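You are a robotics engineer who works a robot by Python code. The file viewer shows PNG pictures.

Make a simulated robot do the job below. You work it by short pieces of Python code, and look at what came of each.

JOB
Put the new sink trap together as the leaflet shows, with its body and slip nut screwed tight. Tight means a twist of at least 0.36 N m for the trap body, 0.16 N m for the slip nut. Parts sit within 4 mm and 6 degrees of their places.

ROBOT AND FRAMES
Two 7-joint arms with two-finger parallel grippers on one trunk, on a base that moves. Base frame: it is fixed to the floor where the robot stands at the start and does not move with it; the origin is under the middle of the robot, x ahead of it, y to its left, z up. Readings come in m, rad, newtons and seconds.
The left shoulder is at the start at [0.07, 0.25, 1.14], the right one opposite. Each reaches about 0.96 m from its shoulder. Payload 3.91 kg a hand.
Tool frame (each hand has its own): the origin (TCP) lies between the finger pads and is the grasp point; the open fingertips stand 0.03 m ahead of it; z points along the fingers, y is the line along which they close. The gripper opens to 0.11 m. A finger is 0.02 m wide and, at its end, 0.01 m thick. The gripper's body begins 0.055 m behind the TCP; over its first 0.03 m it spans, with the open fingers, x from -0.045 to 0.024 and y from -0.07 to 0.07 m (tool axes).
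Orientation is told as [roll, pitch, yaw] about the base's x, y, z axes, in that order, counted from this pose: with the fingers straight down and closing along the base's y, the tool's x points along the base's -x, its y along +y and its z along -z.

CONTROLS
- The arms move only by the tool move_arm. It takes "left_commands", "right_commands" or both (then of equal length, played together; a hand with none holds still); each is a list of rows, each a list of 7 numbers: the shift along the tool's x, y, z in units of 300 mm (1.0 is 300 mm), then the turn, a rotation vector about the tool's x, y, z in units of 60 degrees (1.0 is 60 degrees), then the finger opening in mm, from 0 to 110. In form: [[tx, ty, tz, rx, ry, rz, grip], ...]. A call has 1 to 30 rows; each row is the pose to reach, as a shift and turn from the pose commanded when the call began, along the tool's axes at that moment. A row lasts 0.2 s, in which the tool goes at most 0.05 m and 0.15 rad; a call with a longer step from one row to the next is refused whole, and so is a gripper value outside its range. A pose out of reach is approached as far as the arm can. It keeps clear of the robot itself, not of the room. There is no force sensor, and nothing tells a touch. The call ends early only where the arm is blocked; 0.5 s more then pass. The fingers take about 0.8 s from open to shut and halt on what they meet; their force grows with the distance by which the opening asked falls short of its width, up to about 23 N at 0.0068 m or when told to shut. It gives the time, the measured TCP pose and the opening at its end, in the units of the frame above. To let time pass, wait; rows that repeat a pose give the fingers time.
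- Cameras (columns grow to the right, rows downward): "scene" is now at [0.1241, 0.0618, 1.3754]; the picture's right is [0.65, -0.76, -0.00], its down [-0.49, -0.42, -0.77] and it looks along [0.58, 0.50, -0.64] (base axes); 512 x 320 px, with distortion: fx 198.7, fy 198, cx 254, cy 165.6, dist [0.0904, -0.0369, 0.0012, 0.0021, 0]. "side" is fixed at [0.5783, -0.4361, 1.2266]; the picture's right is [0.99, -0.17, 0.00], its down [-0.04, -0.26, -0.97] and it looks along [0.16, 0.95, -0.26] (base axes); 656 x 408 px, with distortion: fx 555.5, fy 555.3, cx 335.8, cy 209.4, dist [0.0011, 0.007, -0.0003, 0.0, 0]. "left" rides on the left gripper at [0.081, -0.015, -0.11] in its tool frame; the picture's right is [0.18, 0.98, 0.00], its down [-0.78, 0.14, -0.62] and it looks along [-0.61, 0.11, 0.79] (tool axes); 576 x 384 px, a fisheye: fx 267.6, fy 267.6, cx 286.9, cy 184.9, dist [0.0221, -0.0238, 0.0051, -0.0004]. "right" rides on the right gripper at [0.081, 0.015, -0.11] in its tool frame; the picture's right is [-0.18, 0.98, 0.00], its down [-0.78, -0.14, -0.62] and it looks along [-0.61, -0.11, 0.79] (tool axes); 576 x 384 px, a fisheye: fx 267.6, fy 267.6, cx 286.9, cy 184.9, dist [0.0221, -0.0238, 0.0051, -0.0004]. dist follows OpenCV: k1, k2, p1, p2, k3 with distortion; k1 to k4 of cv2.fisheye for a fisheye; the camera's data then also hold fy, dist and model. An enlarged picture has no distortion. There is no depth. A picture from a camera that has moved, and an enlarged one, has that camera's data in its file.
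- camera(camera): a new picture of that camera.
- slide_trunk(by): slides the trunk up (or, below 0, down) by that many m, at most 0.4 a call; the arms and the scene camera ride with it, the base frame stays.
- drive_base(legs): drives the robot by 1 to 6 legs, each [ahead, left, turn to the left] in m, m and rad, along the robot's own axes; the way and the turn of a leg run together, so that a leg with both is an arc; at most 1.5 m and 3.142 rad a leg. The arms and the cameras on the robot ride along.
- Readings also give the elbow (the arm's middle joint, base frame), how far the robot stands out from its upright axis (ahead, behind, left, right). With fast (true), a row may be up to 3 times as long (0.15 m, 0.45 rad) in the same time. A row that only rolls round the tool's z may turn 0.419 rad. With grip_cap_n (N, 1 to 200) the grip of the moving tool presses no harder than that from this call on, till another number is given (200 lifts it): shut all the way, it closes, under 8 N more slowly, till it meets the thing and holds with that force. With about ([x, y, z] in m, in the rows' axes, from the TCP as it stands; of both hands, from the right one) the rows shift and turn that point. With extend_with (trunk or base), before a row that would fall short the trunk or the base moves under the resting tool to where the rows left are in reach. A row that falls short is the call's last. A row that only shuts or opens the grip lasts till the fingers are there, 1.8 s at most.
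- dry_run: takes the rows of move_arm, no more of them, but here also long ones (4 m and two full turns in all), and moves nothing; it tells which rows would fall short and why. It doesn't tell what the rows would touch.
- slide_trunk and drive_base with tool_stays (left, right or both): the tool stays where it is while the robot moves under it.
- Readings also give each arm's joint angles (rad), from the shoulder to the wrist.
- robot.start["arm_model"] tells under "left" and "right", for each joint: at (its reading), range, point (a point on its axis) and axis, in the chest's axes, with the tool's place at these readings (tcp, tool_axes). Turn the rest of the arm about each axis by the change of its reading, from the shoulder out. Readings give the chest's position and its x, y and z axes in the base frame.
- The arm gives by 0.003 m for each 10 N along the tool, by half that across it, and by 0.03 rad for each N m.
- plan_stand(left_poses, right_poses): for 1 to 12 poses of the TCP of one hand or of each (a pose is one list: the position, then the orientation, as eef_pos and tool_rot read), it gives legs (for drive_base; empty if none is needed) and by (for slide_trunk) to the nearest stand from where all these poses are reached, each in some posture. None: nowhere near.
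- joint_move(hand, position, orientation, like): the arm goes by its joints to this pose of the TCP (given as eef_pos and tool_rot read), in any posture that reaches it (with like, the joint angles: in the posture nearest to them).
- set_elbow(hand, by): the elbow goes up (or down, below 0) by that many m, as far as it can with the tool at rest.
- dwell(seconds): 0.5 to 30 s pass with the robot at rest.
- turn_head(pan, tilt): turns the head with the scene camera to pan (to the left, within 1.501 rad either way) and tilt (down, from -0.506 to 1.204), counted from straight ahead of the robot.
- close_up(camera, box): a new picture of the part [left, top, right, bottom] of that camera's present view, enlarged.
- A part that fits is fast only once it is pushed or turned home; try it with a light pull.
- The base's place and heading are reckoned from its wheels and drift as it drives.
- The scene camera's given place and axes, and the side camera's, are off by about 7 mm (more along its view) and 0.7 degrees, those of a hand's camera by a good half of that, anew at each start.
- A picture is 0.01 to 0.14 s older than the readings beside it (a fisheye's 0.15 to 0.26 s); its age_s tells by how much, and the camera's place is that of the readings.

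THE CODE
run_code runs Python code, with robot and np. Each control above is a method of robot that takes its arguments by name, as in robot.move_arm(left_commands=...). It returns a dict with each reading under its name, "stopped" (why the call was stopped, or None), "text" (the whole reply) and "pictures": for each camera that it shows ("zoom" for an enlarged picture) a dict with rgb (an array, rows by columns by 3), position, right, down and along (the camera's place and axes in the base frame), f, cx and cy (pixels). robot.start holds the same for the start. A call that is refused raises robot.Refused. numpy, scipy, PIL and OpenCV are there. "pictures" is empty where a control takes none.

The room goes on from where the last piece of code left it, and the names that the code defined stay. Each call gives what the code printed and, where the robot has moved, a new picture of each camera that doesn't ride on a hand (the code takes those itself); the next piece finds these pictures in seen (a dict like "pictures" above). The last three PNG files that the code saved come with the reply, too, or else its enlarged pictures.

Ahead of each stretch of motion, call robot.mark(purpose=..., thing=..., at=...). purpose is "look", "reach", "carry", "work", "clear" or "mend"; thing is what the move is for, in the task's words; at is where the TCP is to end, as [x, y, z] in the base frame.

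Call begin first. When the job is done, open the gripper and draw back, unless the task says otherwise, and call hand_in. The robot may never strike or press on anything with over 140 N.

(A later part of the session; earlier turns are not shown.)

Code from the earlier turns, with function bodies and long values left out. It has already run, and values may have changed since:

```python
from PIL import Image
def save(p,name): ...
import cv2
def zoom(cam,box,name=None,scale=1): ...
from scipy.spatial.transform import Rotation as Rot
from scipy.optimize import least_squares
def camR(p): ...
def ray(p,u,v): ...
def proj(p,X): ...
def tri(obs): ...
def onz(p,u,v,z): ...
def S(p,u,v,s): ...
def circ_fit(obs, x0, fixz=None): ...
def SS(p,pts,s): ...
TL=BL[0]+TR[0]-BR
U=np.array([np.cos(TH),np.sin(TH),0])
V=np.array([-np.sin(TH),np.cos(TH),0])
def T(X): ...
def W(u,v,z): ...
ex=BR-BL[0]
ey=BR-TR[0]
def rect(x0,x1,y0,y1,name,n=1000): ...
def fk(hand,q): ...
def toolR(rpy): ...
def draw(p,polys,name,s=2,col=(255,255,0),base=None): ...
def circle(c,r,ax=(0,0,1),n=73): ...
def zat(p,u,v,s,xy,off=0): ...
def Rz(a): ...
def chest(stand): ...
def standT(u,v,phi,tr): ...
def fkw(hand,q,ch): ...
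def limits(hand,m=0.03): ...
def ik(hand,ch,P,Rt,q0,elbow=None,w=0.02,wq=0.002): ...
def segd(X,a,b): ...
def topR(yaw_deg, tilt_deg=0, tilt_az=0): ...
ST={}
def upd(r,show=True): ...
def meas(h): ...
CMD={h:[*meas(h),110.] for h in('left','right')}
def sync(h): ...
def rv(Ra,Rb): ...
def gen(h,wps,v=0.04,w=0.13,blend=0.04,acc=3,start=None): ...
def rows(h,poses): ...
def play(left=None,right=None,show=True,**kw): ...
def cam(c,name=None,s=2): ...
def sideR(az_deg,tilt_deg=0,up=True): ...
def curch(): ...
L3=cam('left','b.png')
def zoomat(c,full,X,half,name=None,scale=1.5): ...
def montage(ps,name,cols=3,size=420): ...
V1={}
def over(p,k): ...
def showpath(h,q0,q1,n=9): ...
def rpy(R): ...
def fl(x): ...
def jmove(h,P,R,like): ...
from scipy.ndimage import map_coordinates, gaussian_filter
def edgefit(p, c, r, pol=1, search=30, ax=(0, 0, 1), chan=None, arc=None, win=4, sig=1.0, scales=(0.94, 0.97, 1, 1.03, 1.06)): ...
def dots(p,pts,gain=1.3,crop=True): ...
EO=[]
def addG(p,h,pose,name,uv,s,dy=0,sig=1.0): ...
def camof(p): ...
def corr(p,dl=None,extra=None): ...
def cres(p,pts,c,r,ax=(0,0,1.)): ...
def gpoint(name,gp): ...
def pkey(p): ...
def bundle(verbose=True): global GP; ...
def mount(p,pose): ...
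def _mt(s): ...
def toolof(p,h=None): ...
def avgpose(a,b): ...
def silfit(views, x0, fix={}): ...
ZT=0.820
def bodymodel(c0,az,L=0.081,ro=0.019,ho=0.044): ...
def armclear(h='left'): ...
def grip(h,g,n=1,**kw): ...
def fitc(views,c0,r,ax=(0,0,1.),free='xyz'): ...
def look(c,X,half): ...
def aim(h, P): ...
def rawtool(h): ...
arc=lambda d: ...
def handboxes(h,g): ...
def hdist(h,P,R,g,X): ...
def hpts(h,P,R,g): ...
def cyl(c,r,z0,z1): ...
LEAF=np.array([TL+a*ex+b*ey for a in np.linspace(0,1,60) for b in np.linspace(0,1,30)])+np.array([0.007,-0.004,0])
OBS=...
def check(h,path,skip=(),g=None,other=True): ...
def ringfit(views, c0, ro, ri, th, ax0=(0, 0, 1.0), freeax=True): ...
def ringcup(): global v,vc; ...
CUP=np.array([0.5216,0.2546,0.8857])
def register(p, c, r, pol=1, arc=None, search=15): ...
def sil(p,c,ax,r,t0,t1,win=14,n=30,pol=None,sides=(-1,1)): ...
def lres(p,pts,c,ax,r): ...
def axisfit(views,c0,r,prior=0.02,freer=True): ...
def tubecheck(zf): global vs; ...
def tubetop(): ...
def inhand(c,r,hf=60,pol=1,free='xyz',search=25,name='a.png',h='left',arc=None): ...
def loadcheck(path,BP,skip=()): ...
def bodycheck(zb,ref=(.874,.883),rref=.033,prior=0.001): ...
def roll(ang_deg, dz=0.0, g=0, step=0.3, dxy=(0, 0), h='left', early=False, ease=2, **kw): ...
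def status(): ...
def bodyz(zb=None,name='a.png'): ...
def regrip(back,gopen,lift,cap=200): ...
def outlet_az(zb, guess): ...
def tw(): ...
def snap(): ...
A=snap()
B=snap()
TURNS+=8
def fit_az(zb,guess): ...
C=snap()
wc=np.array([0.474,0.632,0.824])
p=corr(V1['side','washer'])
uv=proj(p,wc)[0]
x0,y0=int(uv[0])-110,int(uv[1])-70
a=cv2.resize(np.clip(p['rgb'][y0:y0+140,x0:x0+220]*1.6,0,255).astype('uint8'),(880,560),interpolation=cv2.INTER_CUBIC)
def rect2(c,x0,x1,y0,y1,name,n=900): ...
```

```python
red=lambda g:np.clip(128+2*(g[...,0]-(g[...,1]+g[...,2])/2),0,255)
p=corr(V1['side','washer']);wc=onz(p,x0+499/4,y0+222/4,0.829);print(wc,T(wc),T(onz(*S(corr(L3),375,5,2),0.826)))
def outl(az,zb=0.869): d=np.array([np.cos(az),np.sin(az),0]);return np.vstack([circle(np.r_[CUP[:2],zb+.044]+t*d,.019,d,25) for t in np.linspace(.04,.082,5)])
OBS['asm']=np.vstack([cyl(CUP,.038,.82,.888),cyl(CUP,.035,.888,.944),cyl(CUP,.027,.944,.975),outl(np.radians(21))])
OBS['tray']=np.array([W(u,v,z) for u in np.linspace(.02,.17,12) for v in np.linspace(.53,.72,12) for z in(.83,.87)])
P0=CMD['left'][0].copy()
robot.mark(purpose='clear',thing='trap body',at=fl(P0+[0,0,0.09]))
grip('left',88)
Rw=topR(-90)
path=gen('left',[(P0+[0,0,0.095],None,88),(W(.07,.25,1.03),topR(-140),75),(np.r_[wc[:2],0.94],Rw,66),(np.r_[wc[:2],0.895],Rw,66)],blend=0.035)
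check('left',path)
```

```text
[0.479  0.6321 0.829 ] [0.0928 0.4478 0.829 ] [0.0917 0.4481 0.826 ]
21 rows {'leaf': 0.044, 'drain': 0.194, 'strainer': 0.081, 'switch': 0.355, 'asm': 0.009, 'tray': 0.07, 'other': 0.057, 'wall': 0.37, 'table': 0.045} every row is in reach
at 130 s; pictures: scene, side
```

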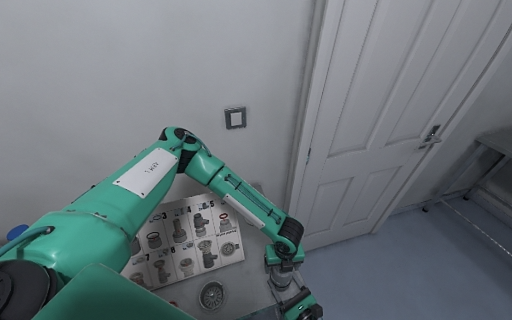

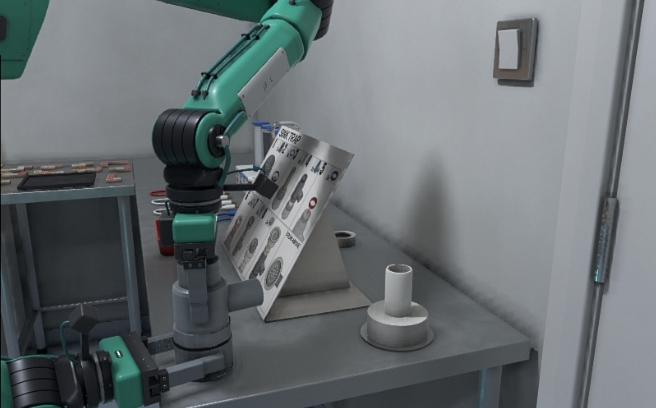

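```python
robot.mark(purpose='reach',thing='red washer',at=fl(np.r_[wc[:2],0.8545]))
play(left=path);print(armclear())
def washerviews(c,cams=(('left',50),('side',36)),search=20):
    v=[]
    for cn,hf in cams:
        p=look(cn,c,hf);v.append((p,edgefit(p,c,.0238,-1,search,chan=red,win=14 if cn=='side' else 16),edgefit(p,c,.0195,1,search,chan=red,win=14 if cn=='side' else 16)))
    montage([dots(p,np.r_[a,b],1.5) for p,a,b in v],'a.png',2,600);return v
v=washerviews(np.r_[wc[:2],0.8245])
x,e=silfit(v,np.r_[wc[:2],.820,.829,.0232,.02]);print(x,e)
x1,e=silfit(v[:1],x);print(x1,e)
```

```text
left [0.4823 0.6327 0.8957] T [0.0961 0.4478 0.8957] [-0.003  0.    -1.395] g 0.0667 q [ 0.95  1.39 -2.15  2.28  0.49 -0.89  0.5 ] elbT [0.217 0.696 1.336]
right [0.5039 0.2463 0.8494] T [0.0489 0.0636 0.8494] [ 0.241  1.568 -2.513] g 0.0738 q [ 0.38  0.42 -1.53  1.41 -2.03 -0.62 -0.56] elbT [-0.406 -0.138  1.05 ]
left meas-cmd mm [3.3 0.6 0.7] rot(tool) [0.003  0.     0.0022]
0.193
[0.4798 0.6313 0.8243 0.8299 0.0228 0.0213] 3.04099907949495
[0.4753 0.6444 0.8595 0.86   0.0193 0.0168] 0.8664235027214453
at 135 s; pictures: scene, side, a.png
```

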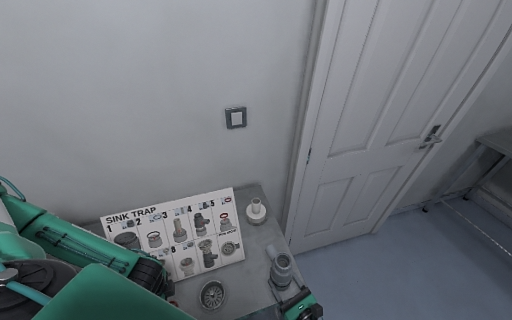

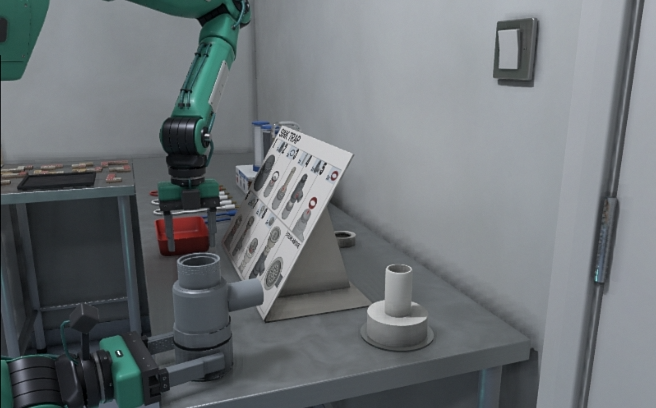

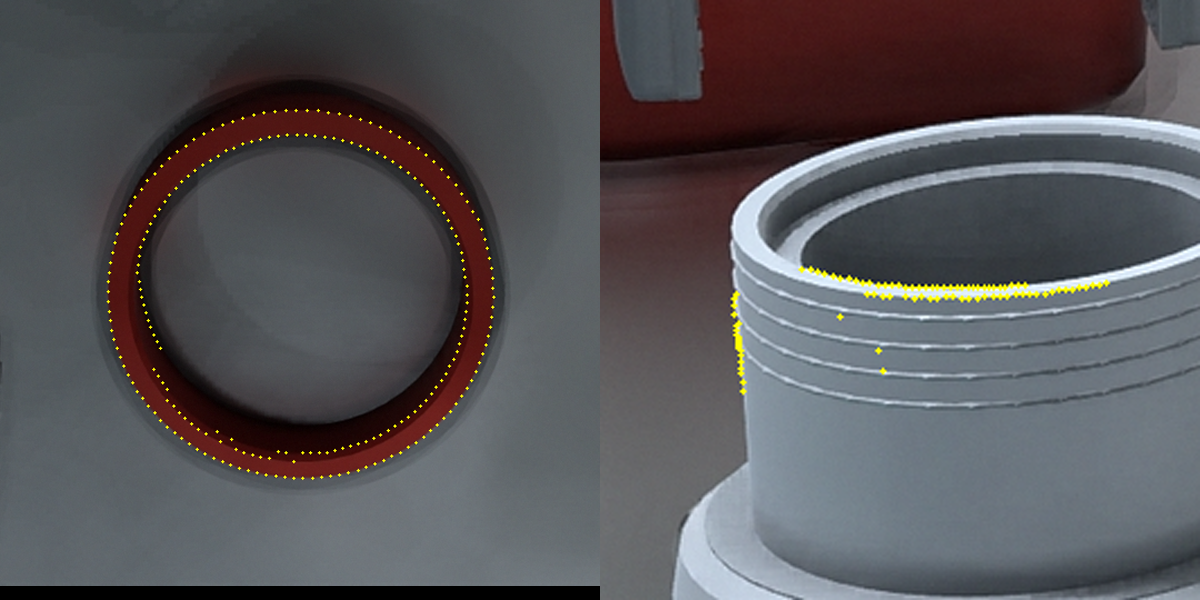

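```python
ps=corr(V1['side','washer']);wt=np.r_[wc[:2],0.829]
pts_s=edgefit(ps,wt,.0235,-1,8,chan=red,win=3,scales=(.98,1,1.02))
x,e=fitc([(v[0][0],v[0][1]),(ps,pts_s)],wt,.0235,free='xyzr');print(x,e,T(x[:3]));WASH=x
print(fitc([(v[0][0],v[0][1])],wt,.0235,free='xyr'))
Image.fromarray(cv2.resize(dots(ps,pts_s,1.5),None,fx=3,fy=3)).save('a.png')
# seat of the body, now in the open
bt=np.r_[0.5215,0.255,0.975];vs=[]
for c,hf in(('side',36),('scene',27)):
    p=look(c,bt,hf);vs.append((p,edgefit(p,bt,.0237,1,12)))
x,e=fitc(vs,bt,.0237,free='xyzr');print('seat',x,e);BT=x[:3]
montage([dots(*q) for q in vs],'b.png',2,500)
```

```text
[0.4796 0.632  0.8293 0.0233] 0.39 [0.0933 0.4475 0.8293]
(array([0.4796, 0.6319, 0.829 , 0.0234]), 0.15)
seat [0.5214 0.2552 0.9757 0.0238] 1.4
at 135 s; pictures: a.png, b.png
```

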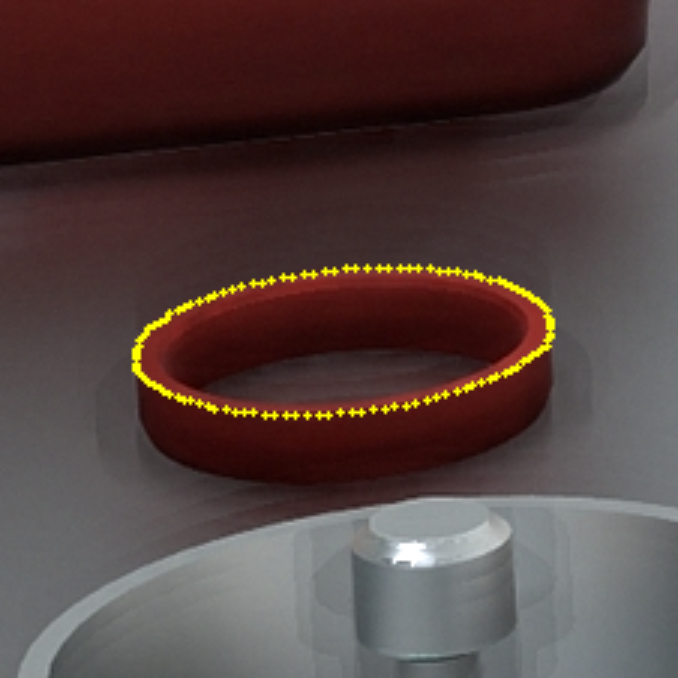

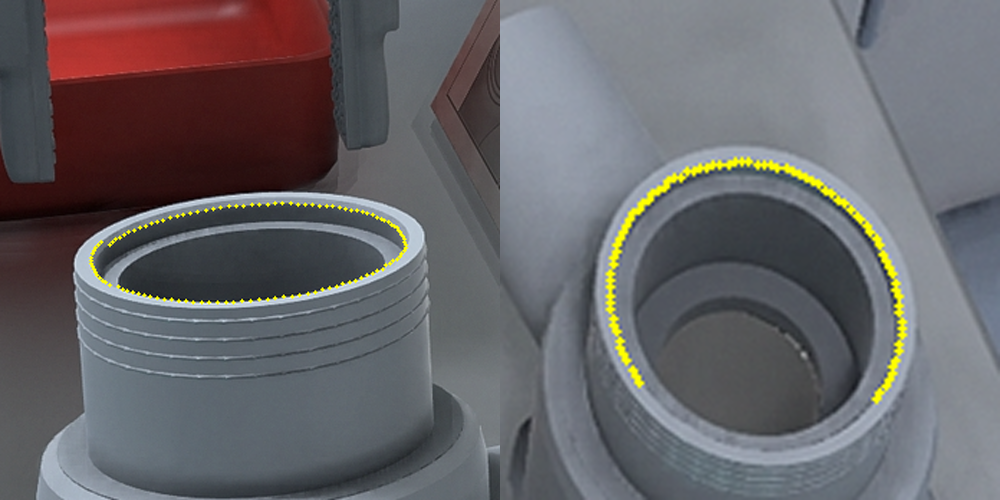

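```python
Pg=np.r_[WASH[:2]-[0.0008,0],0.8540]
play(left=gen('left',[(Pg,Rw,58)],v=0.012))
wt=WASH[:3]
def washer_inhand(c,name='a.png'):
    p=look('left',c,62);pts=edgefit(p,c,.0233,-1,22,chan=red,win=3,scales=(.97,.985,1,1.015,1.03));x,e=fitc([(p,pts)],c,.0233);P,R=rawtool('left')
    t=R.T@(x[:3]-P);print('washer top in tool',t,x,e);Image.fromarray(dots(p,pts,1.6,False)).save(name);return t
t=washer_inhand(wt)
```

```text
left [0.4792 0.6321 0.855 ] T [0.093  0.4477 0.855 ] [ 0.     0.003 -1.392] g 0.0587 q [ 0.87  1.3  -2.14  2.18  0.43 -0.84  0.58] elbT [0.23  0.673 1.308]
right [0.5038 0.2463 0.8494] T [0.0488 0.0637 0.8494] [ 0.203  1.566 -2.551] g 0.0738 q [ 0.38  0.42 -1.53  1.41 -2.03 -0.62 -0.56] elbT [-0.406 -0.138  1.05 ]
left meas-cmd mm [0.4 0.1 1. ] rot(tool) [ 0.      0.003  -0.0008]
washer top in tool [ 0.002  -0.0008  0.0252] [0.4798 0.6327 0.8315 0.0233] 0.13
at 137 s; pictures: scene, side, a.png
```

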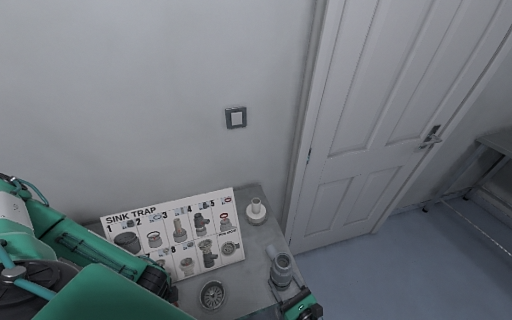

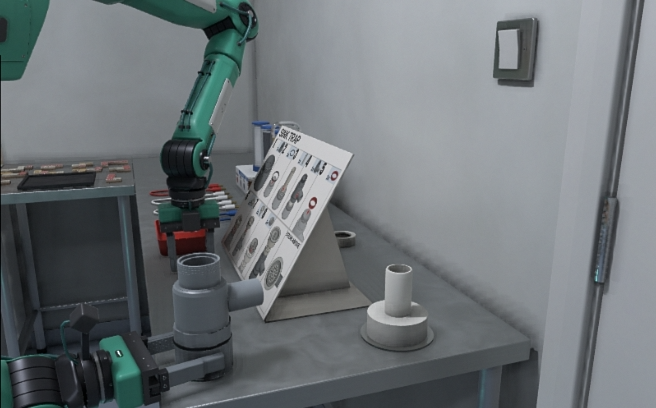

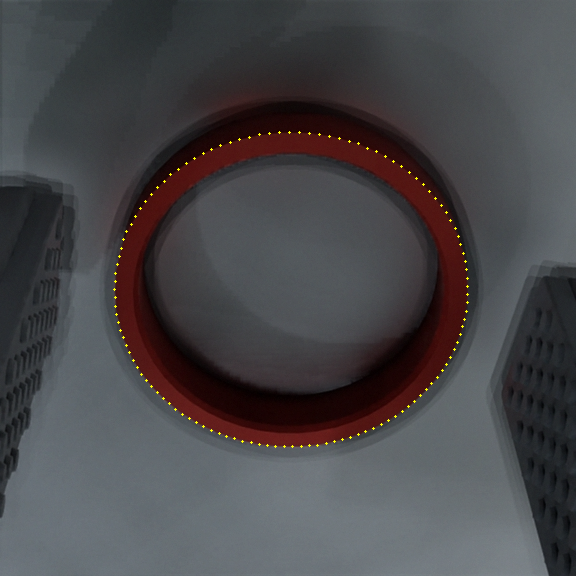

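```python
grip('left',0,grip_cap_n=12);print('width',ST['left_grip_width'])
P,R=meas('left');INW=washer_inhand(P+R@t,'b.png')
Pt=np.r_[BT[:2],0.9757+0.0045]-Rw@(INW+[0,0,0.0093])
P0=CMD['left'][0].copy()
path=gen('left',[(P0+[0,0,0.06],None,0),(W(.08,.28,1.02),None,0),(Pt+[0,0,0.035]+V*0.02,None,0),(Pt,None,0)],blend=0.03,acc=4)
path+=[path[-1]]
check('left',path)
robot.mark(purpose='carry',thing='red washer',at=fl(Pt-[0,0,0.0088]))
if 0.043<ST['left_grip_width']<0.049: play(left=path)
VV={c:look(c,BT+[0,0,.005],hf) for c,hf in(('left',62),('side',36))}
montage([np.clip(p['rgb']*1.3,0,255).astype('uint8') for p in VV.values()],'a.png',2,656)
```

```text
width 0.046
washer top in tool [0.0025 0.     0.025 ] [0.4806 0.6334 0.8312 0.0233] 0.36
18 rows {'leaf': 0.039, 'drain': 0.239, 'strainer': 0.068, 'switch': 0.399, 'asm': 0.01, 'tray': 0.07, 'other': 0.079, 'wall': 0.394, 'table': 0.009} every row is in reach
left [0.5216 0.2527 1.0149] T [0.0675 0.0668 1.0149] [-0.005  0.003 -1.39 ] g 0.046 q [ 1.23  0.52 -1.74  2.    1.16 -1.4   0.69] elbT [0.285 0.365 1.277]
right [0.5046 0.2462 0.8491] T [0.0496 0.0634 0.8491] [ 0.103  1.569 -2.652] g 0.0738 q [ 0.38  0.42 -1.53  1.4  -2.03 -0.63 -0.55] elbT [-0.402 -0.136  1.053]
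left meas-cmd mm [-0.2 -0.1  0.4] rot(tool) [ 0.005   0.003  -0.0028]
at 143 s; pictures: scene, side, b.png, a.png
```

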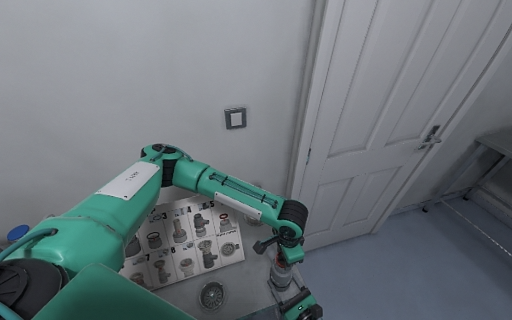

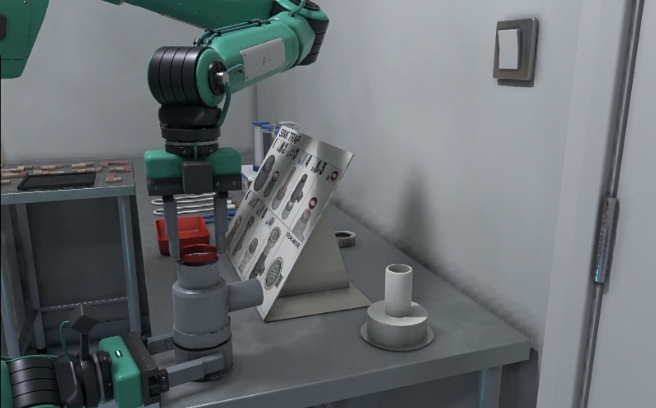

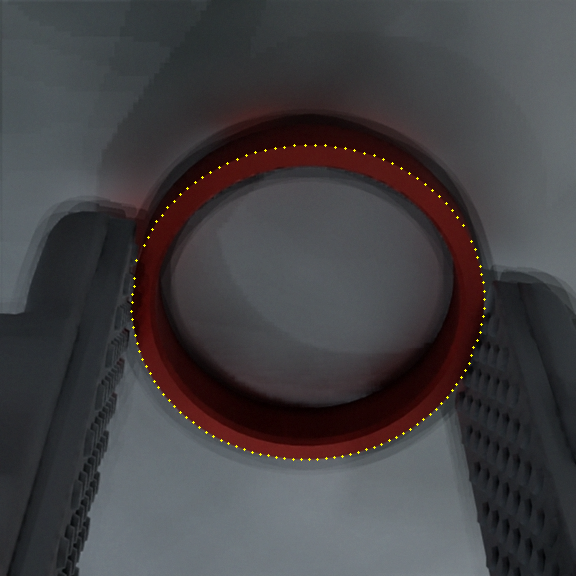

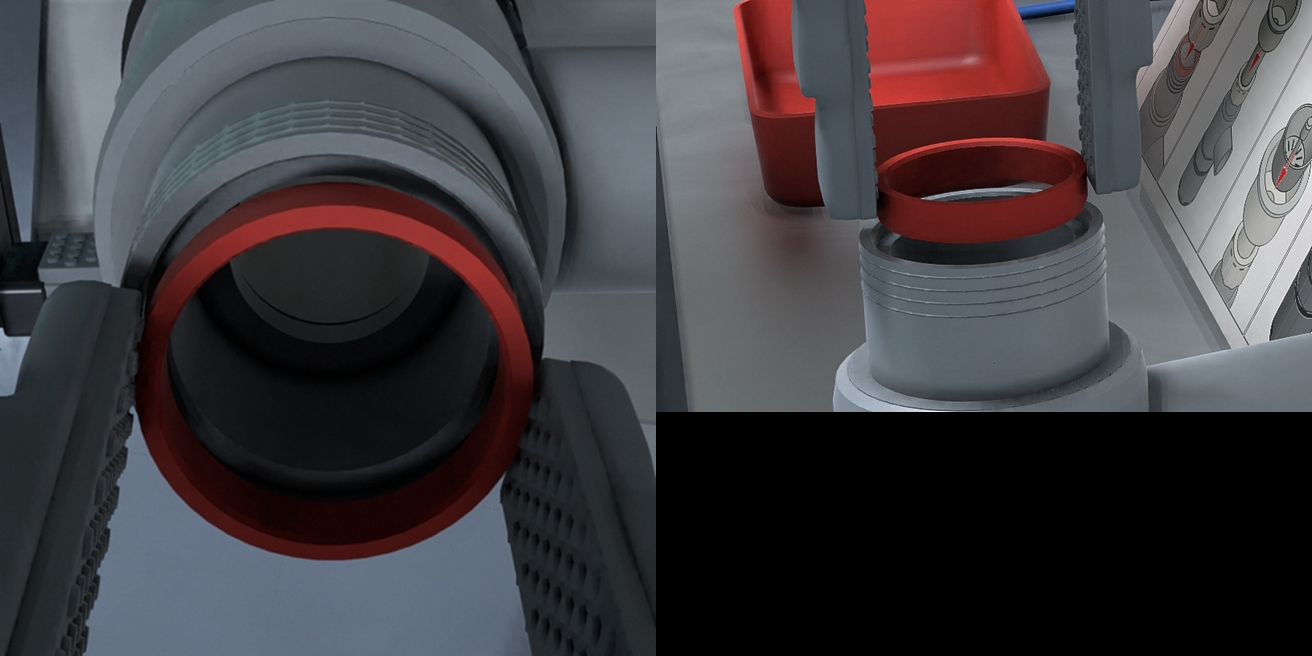

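```python
def washcheck():
    pl_=look('left',BT+[0,0,.005],62);ps=look('side',BT+[0,0,.005],36)
    P,R=rawtool('left');c=P+R@INW
    wl=edgefit(pl_,c,.0233,-1,12,chan=red,win=3,scales=(.985,1,1.015));w,e=fitc([(pl_,wl)],c,.0233)
    ws=edgefit(ps,c,.0233,-1,10,chan=red,win=2.5,scales=(1,));
    sl=edgefit(pl_,BT,.0238,1,14,arc=lambda d:d@V>0.012,win=3,scales=(1,))
    so=edgefit(pl_,BT,.0268,-1,14,arc=lambda d:d@V>0.010,win=3,scales=(1,))
    # heights from the side camera
    ss=edgefit(ps,BT,.0268,1,6,arc=lambda d:d[:,1]<-0.004,win=2.5,scales=(1,))
    wz,e2=fitc([(ps,ws)],c,.0233,free='xz');nz,e3=fitc([(ps,ss)],BT,.0268,free='xz')
    dz=wz[2]-nz[2];print('side: washer',wz,e2,'neck',nz,e3,'dx mm',(wz[0]-nz[0])*1000,'washer top over rim',dz)
    for nm,pts,r_ in(('in',sl,.0238),('out',so,.0268)):
        n,e4=fitc([(pl_,pts)],np.r_[BT[:2],w[2]-dz],r_,free='xy');print('left',nm,'offset mm',((w-n)[:2]*1000).round(2),e4,len(pts))
    montage([dots(pl_,np.r_[wl,sl,so],1.3,False),dots(ps,np.r_[ws,ss],1.3,False)],'a.png',2,656)
washcheck()
```

```text
side: washer [0.5211 0.2547 0.9899 0.0233] 0.48 neck [0.5201 0.2552 0.9771 0.0268] 0.64 dx mm 1.0052701564929878 washer top over rim 0.012746537955515835
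left in offset mm [ 0.77 -0.2 ] 0.51 39
left out offset mm [ 0.53 -0.6 ] 0.36 39
at 143 s; pictures: a.png
```

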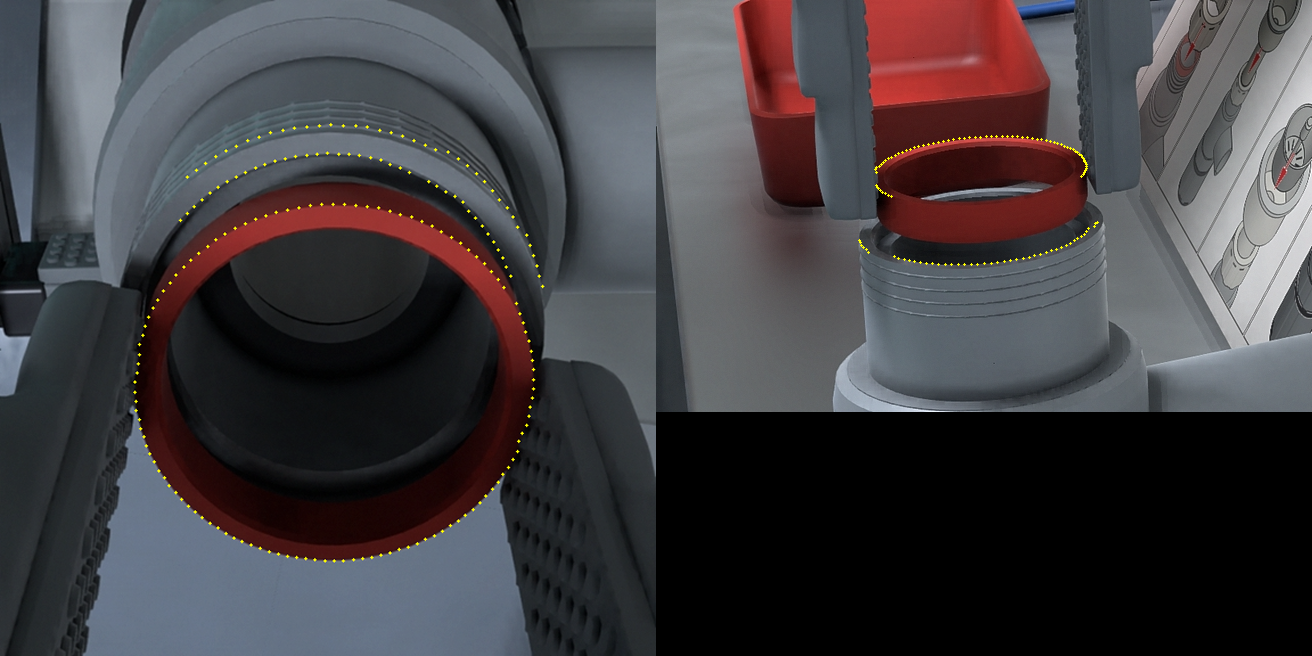

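```python
P0=CMD['left'][0].copy()
play(left=gen('left',[(P0+[-0.0006,-0.0002,-0.002],None,0),(P0+[-0.0006,-0.0002,-0.006],None,0)],v=0.002,acc=1,blend=0.0005))
def washcheck():
    pl_=look('left',BT+[0,0,.005],62);ps=look('side',BT+[0,0,.005],36)
    P,R=rawtool('left');c=P+R@INW
    wl=edgefit(pl_,c,.0233,-1,12,chan=red,win=3,scales=(.985,1,1.015));w,e=fitc([(pl_,wl)],c,.0233);print('in hand',R.T@(w[:3]-P),e)
    ws=edgefit(ps,c,.0233,-1,10,chan=red,win=2.5,scales=(1,));wz,e2=fitc([(ps,ws)],np.r_[BT[:2],c[2]],.0233,free='xz');print('side washer top',wz,e2)
    montage([dots(pl_,wl,1.3,False),dots(ps,ws[:0],1.3,False)],'a.png',2,656)
washcheck()
```

```text
left [0.5211 0.2519 1.0096] T [0.0669 0.0661 1.0096] [-0.005  0.003 -1.39 ] g 0.046 q [ 1.23  0.51 -1.74  2.    1.15 -1.4   0.7 ] elbT [0.284 0.361 1.275]
right [0.5046 0.2463 0.8491] T [0.0496 0.0635 0.8491] [ 0.513  1.569 -2.241] g 0.0738 q [ 0.38  0.42 -1.53  1.4  -2.03 -0.63 -0.55] elbT [-0.402 -0.136  1.053]
left meas-cmd mm [-0.1 -0.7  1.1] rot(tool) [ 0.005   0.003  -0.0028]
in hand [ 0.0027 -0.      0.0248] 0.32
side washer top [0.5199 0.2552 0.9841 0.0233] 0.5
at 144 s; pictures: scene, side, a.png
```

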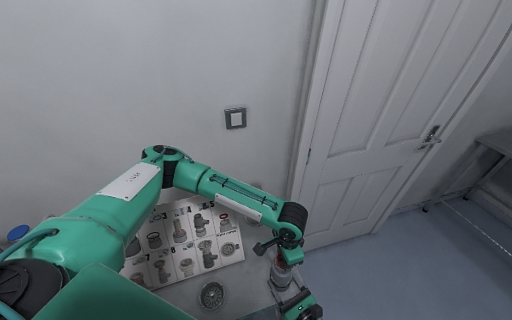

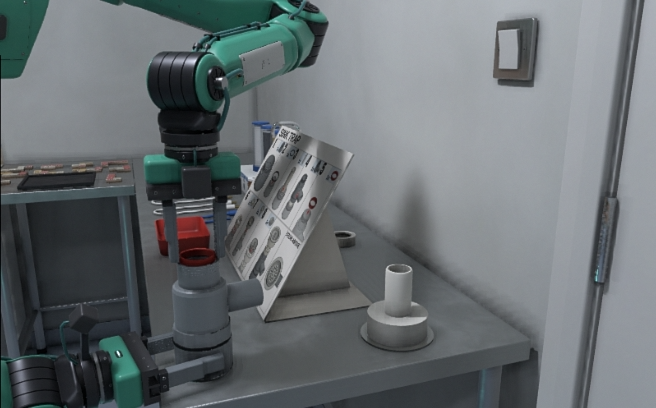

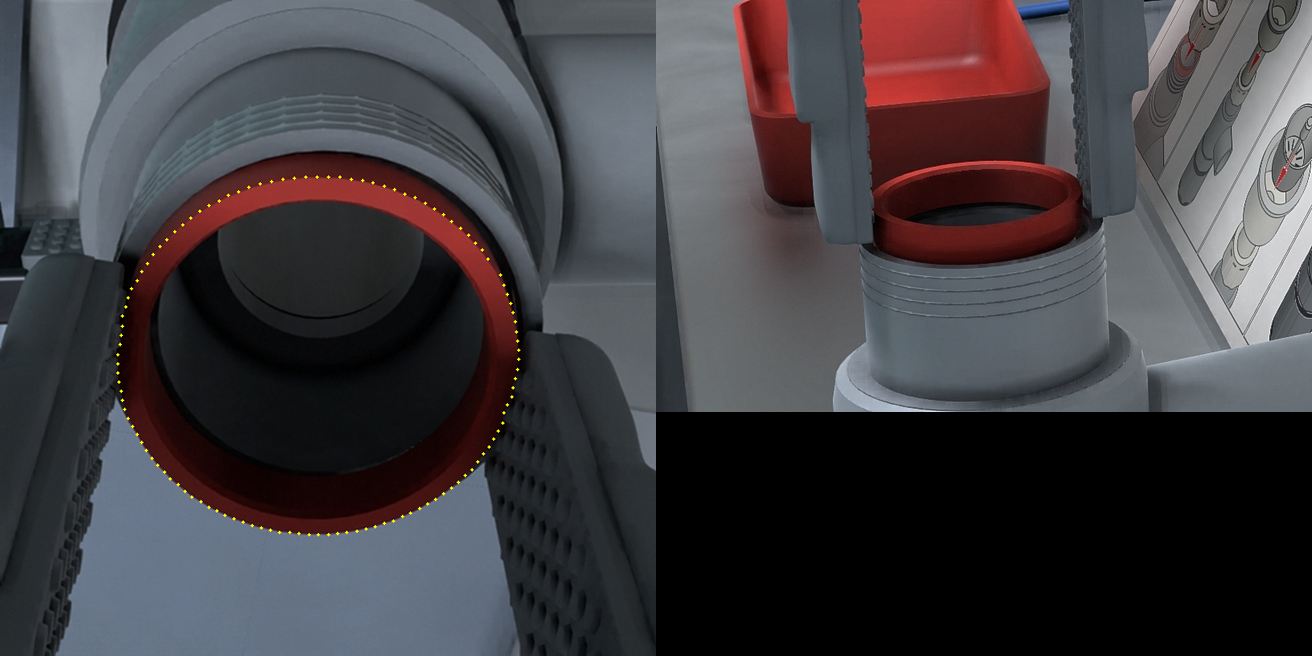

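```python
P0=CMD['left'][0].copy()
play(left=gen('left',[(P0+[0.0004,0.0001,-0.005],None,0)],v=0.002,acc=1))
washcheck()
```

```text
left [0.5209 0.2525 1.0069] T [0.0668 0.0667 1.0069] [-0.001 -0.001 -1.391] g 0.046 q [ 1.22  0.51 -1.74  2.    1.14 -1.39  0.69] elbT [0.282 0.359 1.27 ]
right [0.5045 0.2463 0.849 ] T [0.0495 0.0635 0.849 ] [-0.288  1.569 -3.042] g 0.0738 q [ 0.38  0.42 -1.53  1.4  -2.03 -0.63 -0.55] elbT [-0.402 -0.136  1.053]
left meas-cmd mm [-0.7 -0.2  3.4] rot(tool) [ 0.001  -0.001  -0.0018]
in hand [ 0.0027 -0.0001  0.0245] 0.24
side washer top [0.5202 0.2552 0.9813 0.0233] 0.42
at 145 s; pictures: scene, side, a.png
```

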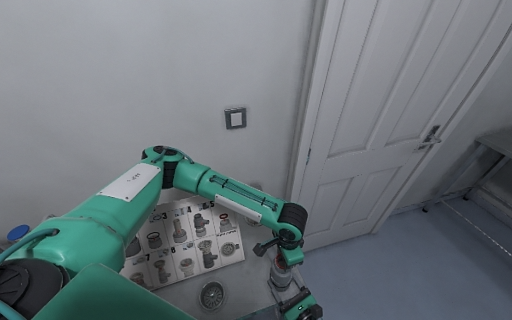

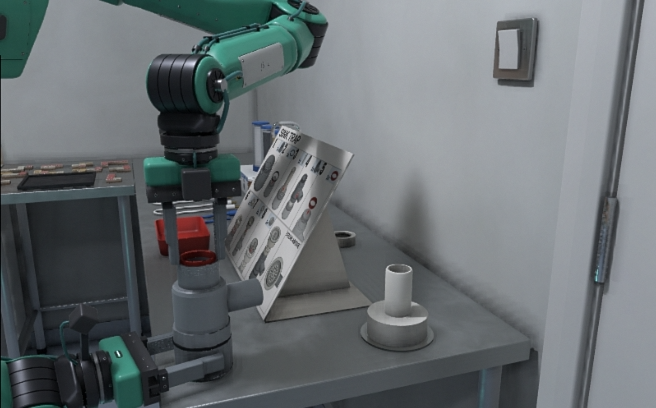

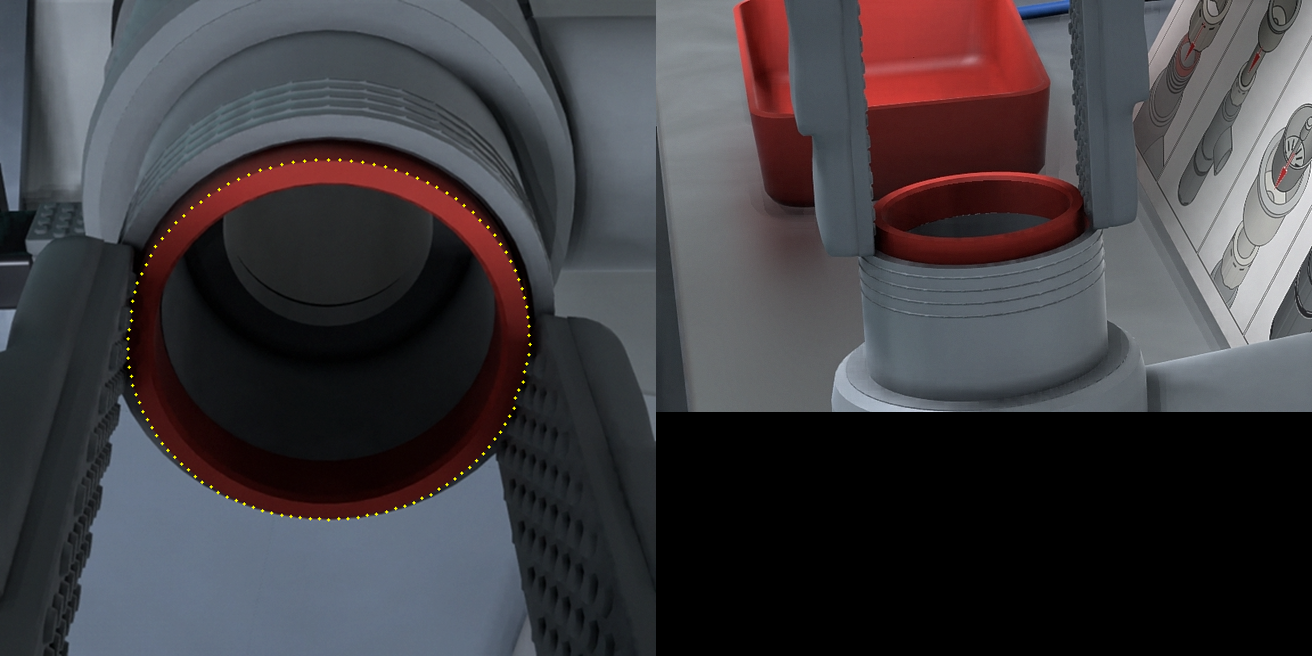

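```python
nt=np.array([0.8041,0.7511,0.844])
ps=look('side',nt,36);pl_=corr(V1['left','nut'])
pts_l=[o[2] for o in EO if o[1]=='nut'][0]
uv=proj(ps,nt)[0];x0,y0=int(uv[0])-110,int(uv[1])-50
pts_s=edgefit(ps,nt,.0202,1,12,win=2.5,scales=(1,1.02))
x,e=fitc([(pl_,pts_l),(ps,pts_s)],nt,.0202,free='xyzr');print(x,e,T(x[:3]));NUT=x
im=draw(ps,[circle(np.r_[x[:2],z],r_) for z,r_ in((x[2],.030),(ZT,.031))],None,4)
Image.fromarray(im[y0*4:(y0+140)*4,x0*4:(x0+220)*4]).save('a.png')
ch=curch();Rn=topR(-90)
for z in(1.20,1.0,0.856):
    qg,e=ik('left',ch,np.r_[x[:2],z],Rn,[1.7,1.3,-2.4,1.4,1.9,-0.9,-0.6],elbow=np.r_[x[:2],1.9],w=0.01,wq=0.004);pts=fkw('left',qg,ch)[2];print(z,qg.round(2),e,segd(LEAF,pts[3],pts[5]))
    if z==1.2: qn=qg
q0,e=ik('left',ch,CMD['left'][0]+[0,0,0.09],Rw,ST['left_joint angles'])
showpath('left',q0,qn,11)
```

```text
[0.8055 0.7508 0.8418 0.0205] 0.55 [0.4351 0.5067 0.8418]
1.2 [ 1.91  1.67 -1.9   1.74  1.54 -1.58 -0.78] 0.00011941575965420457 0.30219787067582704
1.0 [ 1.87  1.49 -2.47  1.59  1.59 -0.97 -0.77] 0.00011800915193600089 0.15646758039197495
0.856 [ 1.45  1.17 -2.54  1.31  1.93 -0.53 -0.9 ] 9.79904634667408e-05 0.08748470888140454
0.0 tcp [0.067 0.067 1.094] wr [0.068 0.067 1.284] el [0.294 0.358 1.316] dF 0.232 dH 0.240
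0.1 tcp [0.134 0.087 1.1  ] wr [0.124 0.08  1.29 ] el [0.305 0.4   1.34 ] dF 0.249 dH 0.181
0.2 tcp [0.197 0.114 1.112] wr [0.18  0.102 1.301] el [0.31  0.443 1.361] dF 0.257 dH 0.124
0.3 tcp [0.254 0.149 1.127] wr [0.233 0.131 1.315] el [0.309 0.488 1.38 ] dF 0.251 dH 0.070
0.4 tcp [0.304 0.19  1.143] wr [0.282 0.168 1.33 ] el [0.302 0.532 1.395] dF 0.250 dH 0.034
0.5 tcp [0.347 0.236 1.16 ] wr [0.326 0.212 1.347] el [0.289 0.576 1.406] dF 0.262 dH 0.053
0.6 tcp [0.382 0.287 1.175] wr [0.363 0.262 1.363] el [0.271 0.618 1.412] dF 0.280 dH 0.087
0.7 tcp [0.408 0.341 1.188] wr [0.393 0.318 1.376] el [0.249 0.658 1.413] dF 0.299 dH 0.115
0.8 tcp [0.425 0.397 1.197] wr [0.415 0.379 1.386] el [0.223 0.695 1.41 ] dF 0.309 dH 0.135
0.9 tcp [0.434 0.452 1.201] wr [0.429 0.442 1.391] el [0.193 0.728 1.401] dF 0.308 dH 0.145
1.0 tcp [0.435 0.507 1.2  ] wr [0.435 0.507 1.39 ] el [0.161 0.756 1.387] dF 0.302 dH 0.145
at 145 s; pictures: a.png
```

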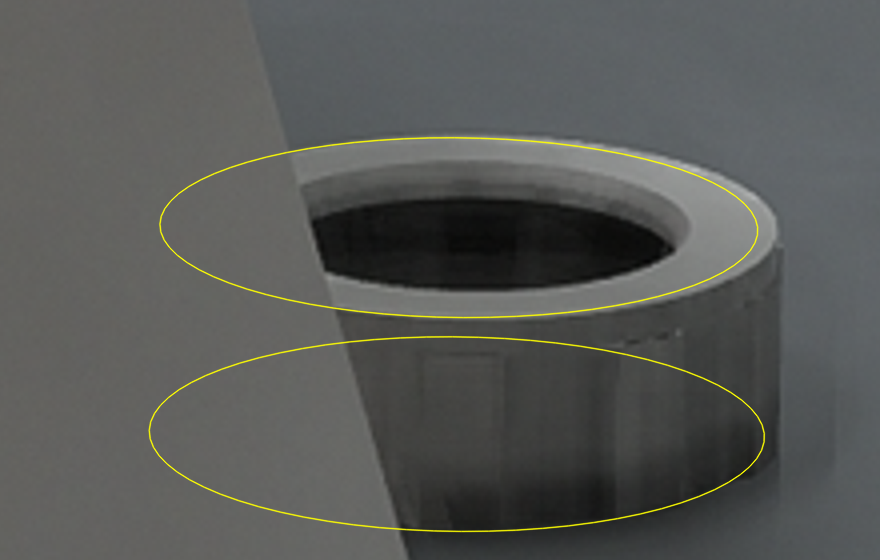

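```python
nxy=np.array([0.8063,0.7506])
qn,e=ik('left',ch,np.r_[nxy,1.22],Rn,[2.35,1.5,-2.5,1.7,1.6,-1.2,-0.7],elbow=np.r_[nxy,2.5],w=0.02,wq=0.002);print(qn.round(2),e)
qn2,e=ik('left',ch,np.r_[nxy,1.22],Rn,qn+[0,0,0.08,0,0,0,0],wq=0.004);print(qn2.round(2),e)
q0,e=ik('left',ch,CMD['left'][0]+[0,0,0.13],Rw,ST['left_joint angles'])
showpath('left',q0,qn2,11)
```

```text
[-0.43  2.51 -0.61  1.74  2.83 -0.71 -1.45] 0.0002141423396083657
[-0.43  2.51 -0.61  1.74  2.82 -0.71 -1.44] 3.2133471497195956e-06
0.0 tcp [0.067 0.067 1.134] wr [0.068 0.067 1.324] el [0.298 0.357 1.338] dF 0.253 dH 0.258
0.1 tcp [0.092 0.115 1.094] wr [0.144 0.107 1.277] el [0.297 0.444 1.292] dF 0.207 dH 0.209
0.2 tcp [0.118 0.173 1.061] wr [0.21  0.172 1.227] el [0.28  0.533 1.272] dF 0.180 dH 0.169
0.3 tcp [0.147 0.24  1.036] wr [0.262 0.256 1.187] el [0.253 0.615 1.279] dF 0.119 dH 0.111
0.4 tcp [0.178 0.315 1.024] wr [0.299 0.352 1.165] el [0.221 0.682 1.313] dF 0.082 dH 0.068
0.5 tcp [0.212 0.393 1.027] wr [0.326 0.447 1.169] el [0.192 0.728 1.37 ] dF 0.083 dH 0.046
0.6 tcp [0.251 0.466 1.048] wr [0.346 0.527 1.201] el [0.17  0.745 1.443] dF 0.118 dH 0.036
0.7 tcp [0.294 0.524 1.087] wr [0.366 0.579 1.253] el [0.159 0.733 1.52 ] dF 0.174 dH 0.017
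0.8 tcp [0.341 0.555 1.136] wr [0.388 0.595 1.316] el [0.16  0.69  1.592] dF 0.240 dH 0.028
0.9 tcp [0.39  0.55  1.185] wr [0.413 0.57  1.373] el [0.169 0.622 1.647] dF 0.302 dH 0.099
1.0 tcp [0.436 0.506 1.22 ] wr [0.436 0.507 1.41 ] el [0.182 0.533 1.679] dF 0.345 dH 0.158
at 145 s; pictures: none, as the robot has not moved
```

```python
def ikfix(hand,ch,P,Rt,q0,j,val):
    lo,hi=limits(hand);q0=np.clip(np.array(q0,float),lo+1e-4,hi-1e-4)
    def res(q):
        p,r,pts,_=fkw(hand,q,ch);return np.r_[p-P,0.3*Rot.from_matrix(r@Rt.T).as_rotvec(),0.3*(q[j]-val),1e-4*(q-q0)]
    r=least_squares(res,q0,bounds=(lo,hi));return r.x,np.linalg.norm(r.fun[:6])
for z in(1.22,1.1,1.0,0.92,0.856):
    for j3 in(-2.1,-2.4):
        q,e=ikfix('left',ch,np.r_[nxy,z],Rn,[2.0,1.5,j3,1.7,1.6,-1.2,-0.7],2,j3);pts=fkw('left',q,ch)[2];print(z,q.round(2),round(e,4),T(pts[3]).round(3),round(segd(LEAF,pts[3],pts[5]),3))
qn,e=ikfix('left',ch,np.r_[nxy,1.20],Rn,[2.0,1.5,-2.4,1.7,1.6,-1.2,-0.7],2,-2.42)
showpath('left',q0,qn,11)
```

```text
1.22 [ 2.19  1.68 -2.1   1.74  1.53 -1.66 -0.78] 0.0 [0.162 0.754 1.377] 0.309
1.22 [ 2.54  1.71 -2.4   1.74  1.48 -1.72 -0.78] 0.0 [0.163 0.751 1.356] 0.299
1.1 [ 1.83  1.63 -2.1   1.7   1.52 -1.3  -0.78] 0.0 [0.172 0.747 1.388] 0.232
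1.1 [ 2.16  1.64 -2.4   1.7   1.5  -1.33 -0.78] 0.0 [0.169 0.748 1.378] 0.231
1.0 [ 1.54  1.51 -2.1   1.59  1.56 -1.01 -0.77] 0.0 [0.203 0.717 1.388] 0.156
1.0 [ 1.81  1.49 -2.4   1.59  1.58 -0.98 -0.77] 0.0 [0.207 0.713 1.395] 0.157
0.92 [ 1.33  1.38 -2.1   1.46  1.62 -0.8  -0.79] 0.0 [0.233 0.68  1.367] 0.109
0.92 [ 1.56  1.34 -2.4   1.46  1.7  -0.73 -0.8 ] 0.0 [0.243 0.667 1.383] 0.111
0.856 [ 1.17  1.26 -2.1   1.31  1.72 -0.66 -0.84] 0.0 [0.251 0.645 1.336] 0.08
0.856 [ 1.37  1.21 -2.4   1.31  1.85 -0.58 -0.87] 0.0 [0.266 0.624 1.353] 0.085
0.0 tcp [0.067 0.067 1.134] wr [0.068 0.067 1.324] el [0.298 0.357 1.338] dF 0.253 dH 0.258
0.1 tcp [0.146 0.089 1.145] wr [0.126 0.081 1.334] el [0.309 0.4   1.376] dF 0.286 dH 0.189
0.2 tcp [0.22  0.122 1.164] wr [0.185 0.104 1.35 ] el [0.312 0.447 1.41 ] dF 0.300 dH 0.124
0.3 tcp [0.284 0.164 1.187] wr [0.241 0.137 1.37 ] el [0.306 0.496 1.436] dF 0.300 dH 0.082
0.4 tcp [0.338 0.213 1.211] wr [0.291 0.18  1.392] el [0.294 0.545 1.454] dF 0.309 dH 0.100
0.5 tcp [0.38  0.268 1.231] wr [0.334 0.231 1.411] el [0.277 0.593 1.462] dF 0.327 dH 0.134
0.6 tcp [0.411 0.326 1.245] wr [0.37  0.287 1.426] el [0.256 0.638 1.459] dF 0.344 dH 0.162
0.7 tcp [0.43  0.382 1.249] wr [0.397 0.347 1.433] el [0.232 0.678 1.446] dF 0.352 dH 0.177
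0.8 tcp [0.439 0.434 1.243] wr [0.416 0.406 1.43 ] el [0.207 0.712 1.424] dF 0.340 dH 0.178
0.9 tcp [0.441 0.476 1.226] wr [0.429 0.46  1.415] el [0.183 0.737 1.393] dF 0.317 dH 0.167
1.0 tcp [0.436 0.506 1.2  ] wr [0.436 0.507 1.39 ] el [0.161 0.753 1.355] dF 0.288 dH 0.146
at 145 s; pictures: none, as the robot has not moved
```

```python
qn,e=ikfix('left',ch,np.r_[nxy,1.17],Rn,[2.0,1.5,-2.3,1.7,1.6,-1.2,-0.7],2,-2.35)
q0,e=ik('left',ch,CMD['left'][0]+[0,0,0.125],Rw,ST['left_joint angles'])
mn=min(hdist('left',*fkw('left',q0*(1-t)+qn*t,ch)[:2],85,LEAF) for t in np.linspace(0,1,30));print('joint path clearance',mn,qn.round(2))
P0=CMD['left'][0].copy()
robot.mark(purpose='clear',thing='red washer',at=fl(P0+[0,0,0.125]))
play(left=[(P0+[0,0,0.0025],Rw,0)],show=False);grip('left',62,grip_cap_n=200)
play(left=gen('left',[(P0+[0,0,0.125],Rw,84)]),show=False)
pw=look('side',BT,36);pw2=look('scene',BT,27);montage([pw,pw2],'a.png',2,600)
robot.mark(purpose='reach',thing='slip nut',at=fl(np.r_[nxy,0.855]))
if mn>0.04: jmove('left',np.r_[nxy,1.17],Rn,qn)
print(armclear())
```

```text
joint path clearance 0.05961114743466331 [ 2.33  1.69 -2.35  1.73  1.49 -1.56 -0.78]
left [0.8057 0.752  1.1699] T [0.4355 0.5079 1.1699] [-0.004  0.002 -1.393] g 0.083 q [ 2.12  1.68 -2.15  1.74  1.51 -1.55 -0.78] elbT [0.16  0.761 1.375]
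right [0.505  0.2467 0.8494] T [0.0501 0.0638 0.8494] [ 0.29   1.568 -2.464] g 0.0738 q [ 0.38  0.42 -1.53  1.41 -2.03 -0.62 -0.55] elbT [-0.405 -0.139  1.049]
[] left meas-cmd mm [-0.6  1.4 -0.1] rot(tool) [0.004  0.002  0.0002]
0.278
at 151 s; pictures: scene, side, a.png
```

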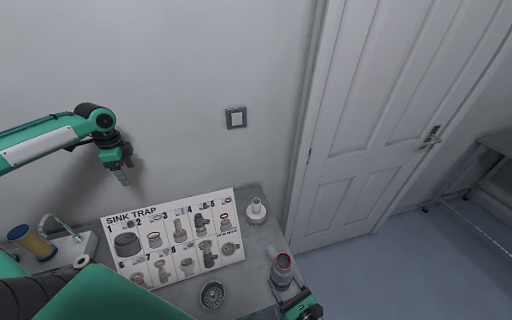

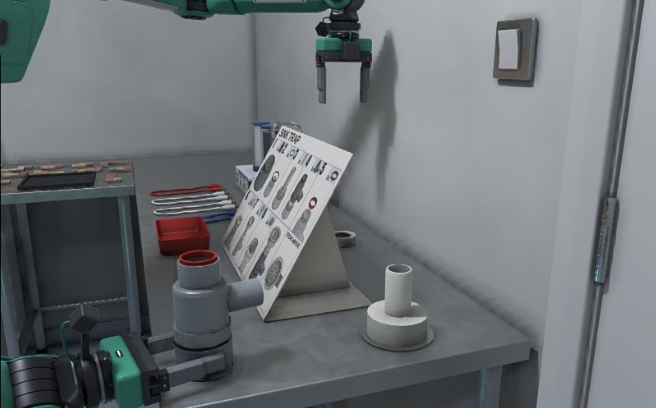

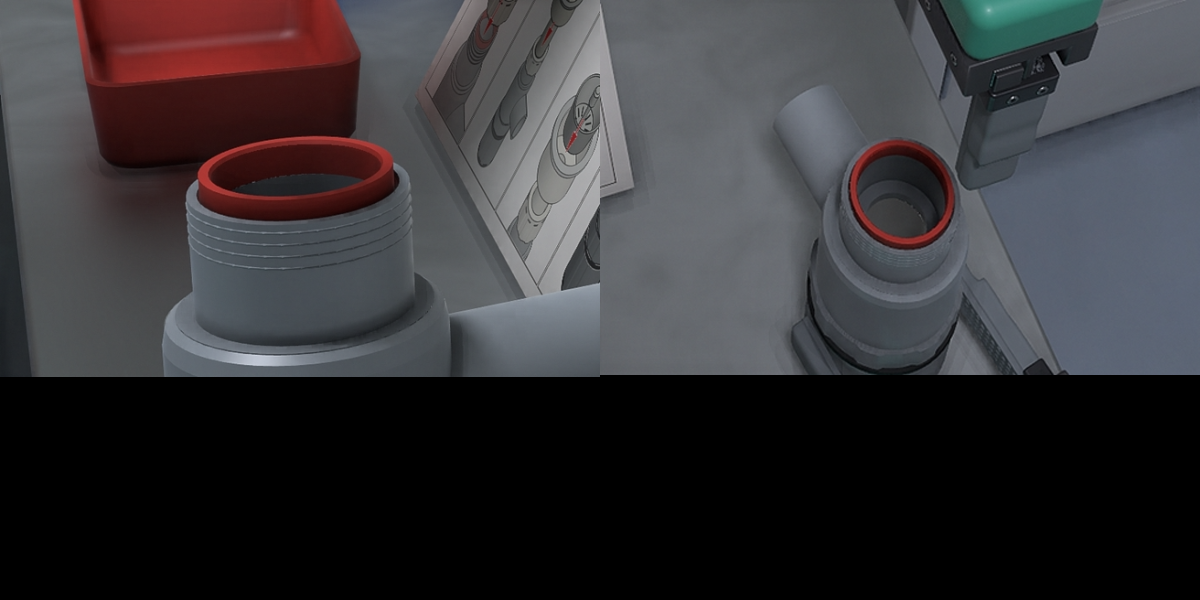

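```python
CMD['left'][2]=84
OBS['asm']=np.vstack([OBS['asm'],cyl(CUP,.024,.975,.982)])
path=gen('left',[(np.r_[nxy,0.915],Rn,82)],v=0.035);check('left',gen('left',[(np.r_[nxy,0.855],Rn,82)]))
play(left=path);print(armclear())
t=inhand(np.r_[nxy,.842],.0205,55,free='xy')
Image.fromarray(look('side',np.r_[nxy,1.0],110)['rgb']).save('b.png')
```

```text
11 rows {'leaf': 0.049, 'drain': 0.351, 'strainer': 0.291, 'switch': 0.322, 'asm': 0.439, 'tray': 0.2, 'other': 0.47, 'wall': 0.05, 'table': 0.005} every row is in reach
left [0.8082 0.7509 0.9154] T [0.4378 0.5064 0.9154] [-0.002  0.002 -1.393] g 0.0817 q [ 1.37  1.38 -2.14  1.46  1.62 -0.8  -0.78] elbT [0.232 0.682 1.367]
right [0.5045 0.2476 0.8489] T [0.0498 0.0648 0.8489] [ 0.244  1.569 -2.513] g 0.0738 q [ 0.38  0.43 -1.52  1.41 -2.03 -0.62 -0.55] elbT [-0.407 -0.134  1.05 ]
left meas-cmd mm [1.9 0.3 0.4] rot(tool) [0.002  0.002  0.0002]
0.107
in tool [-0.0009 -0.0018  0.0736] world [0.8068 0.7501 0.842  0.0205] 1.81
at 154 s; pictures: scene, side, a.png, b.png
```

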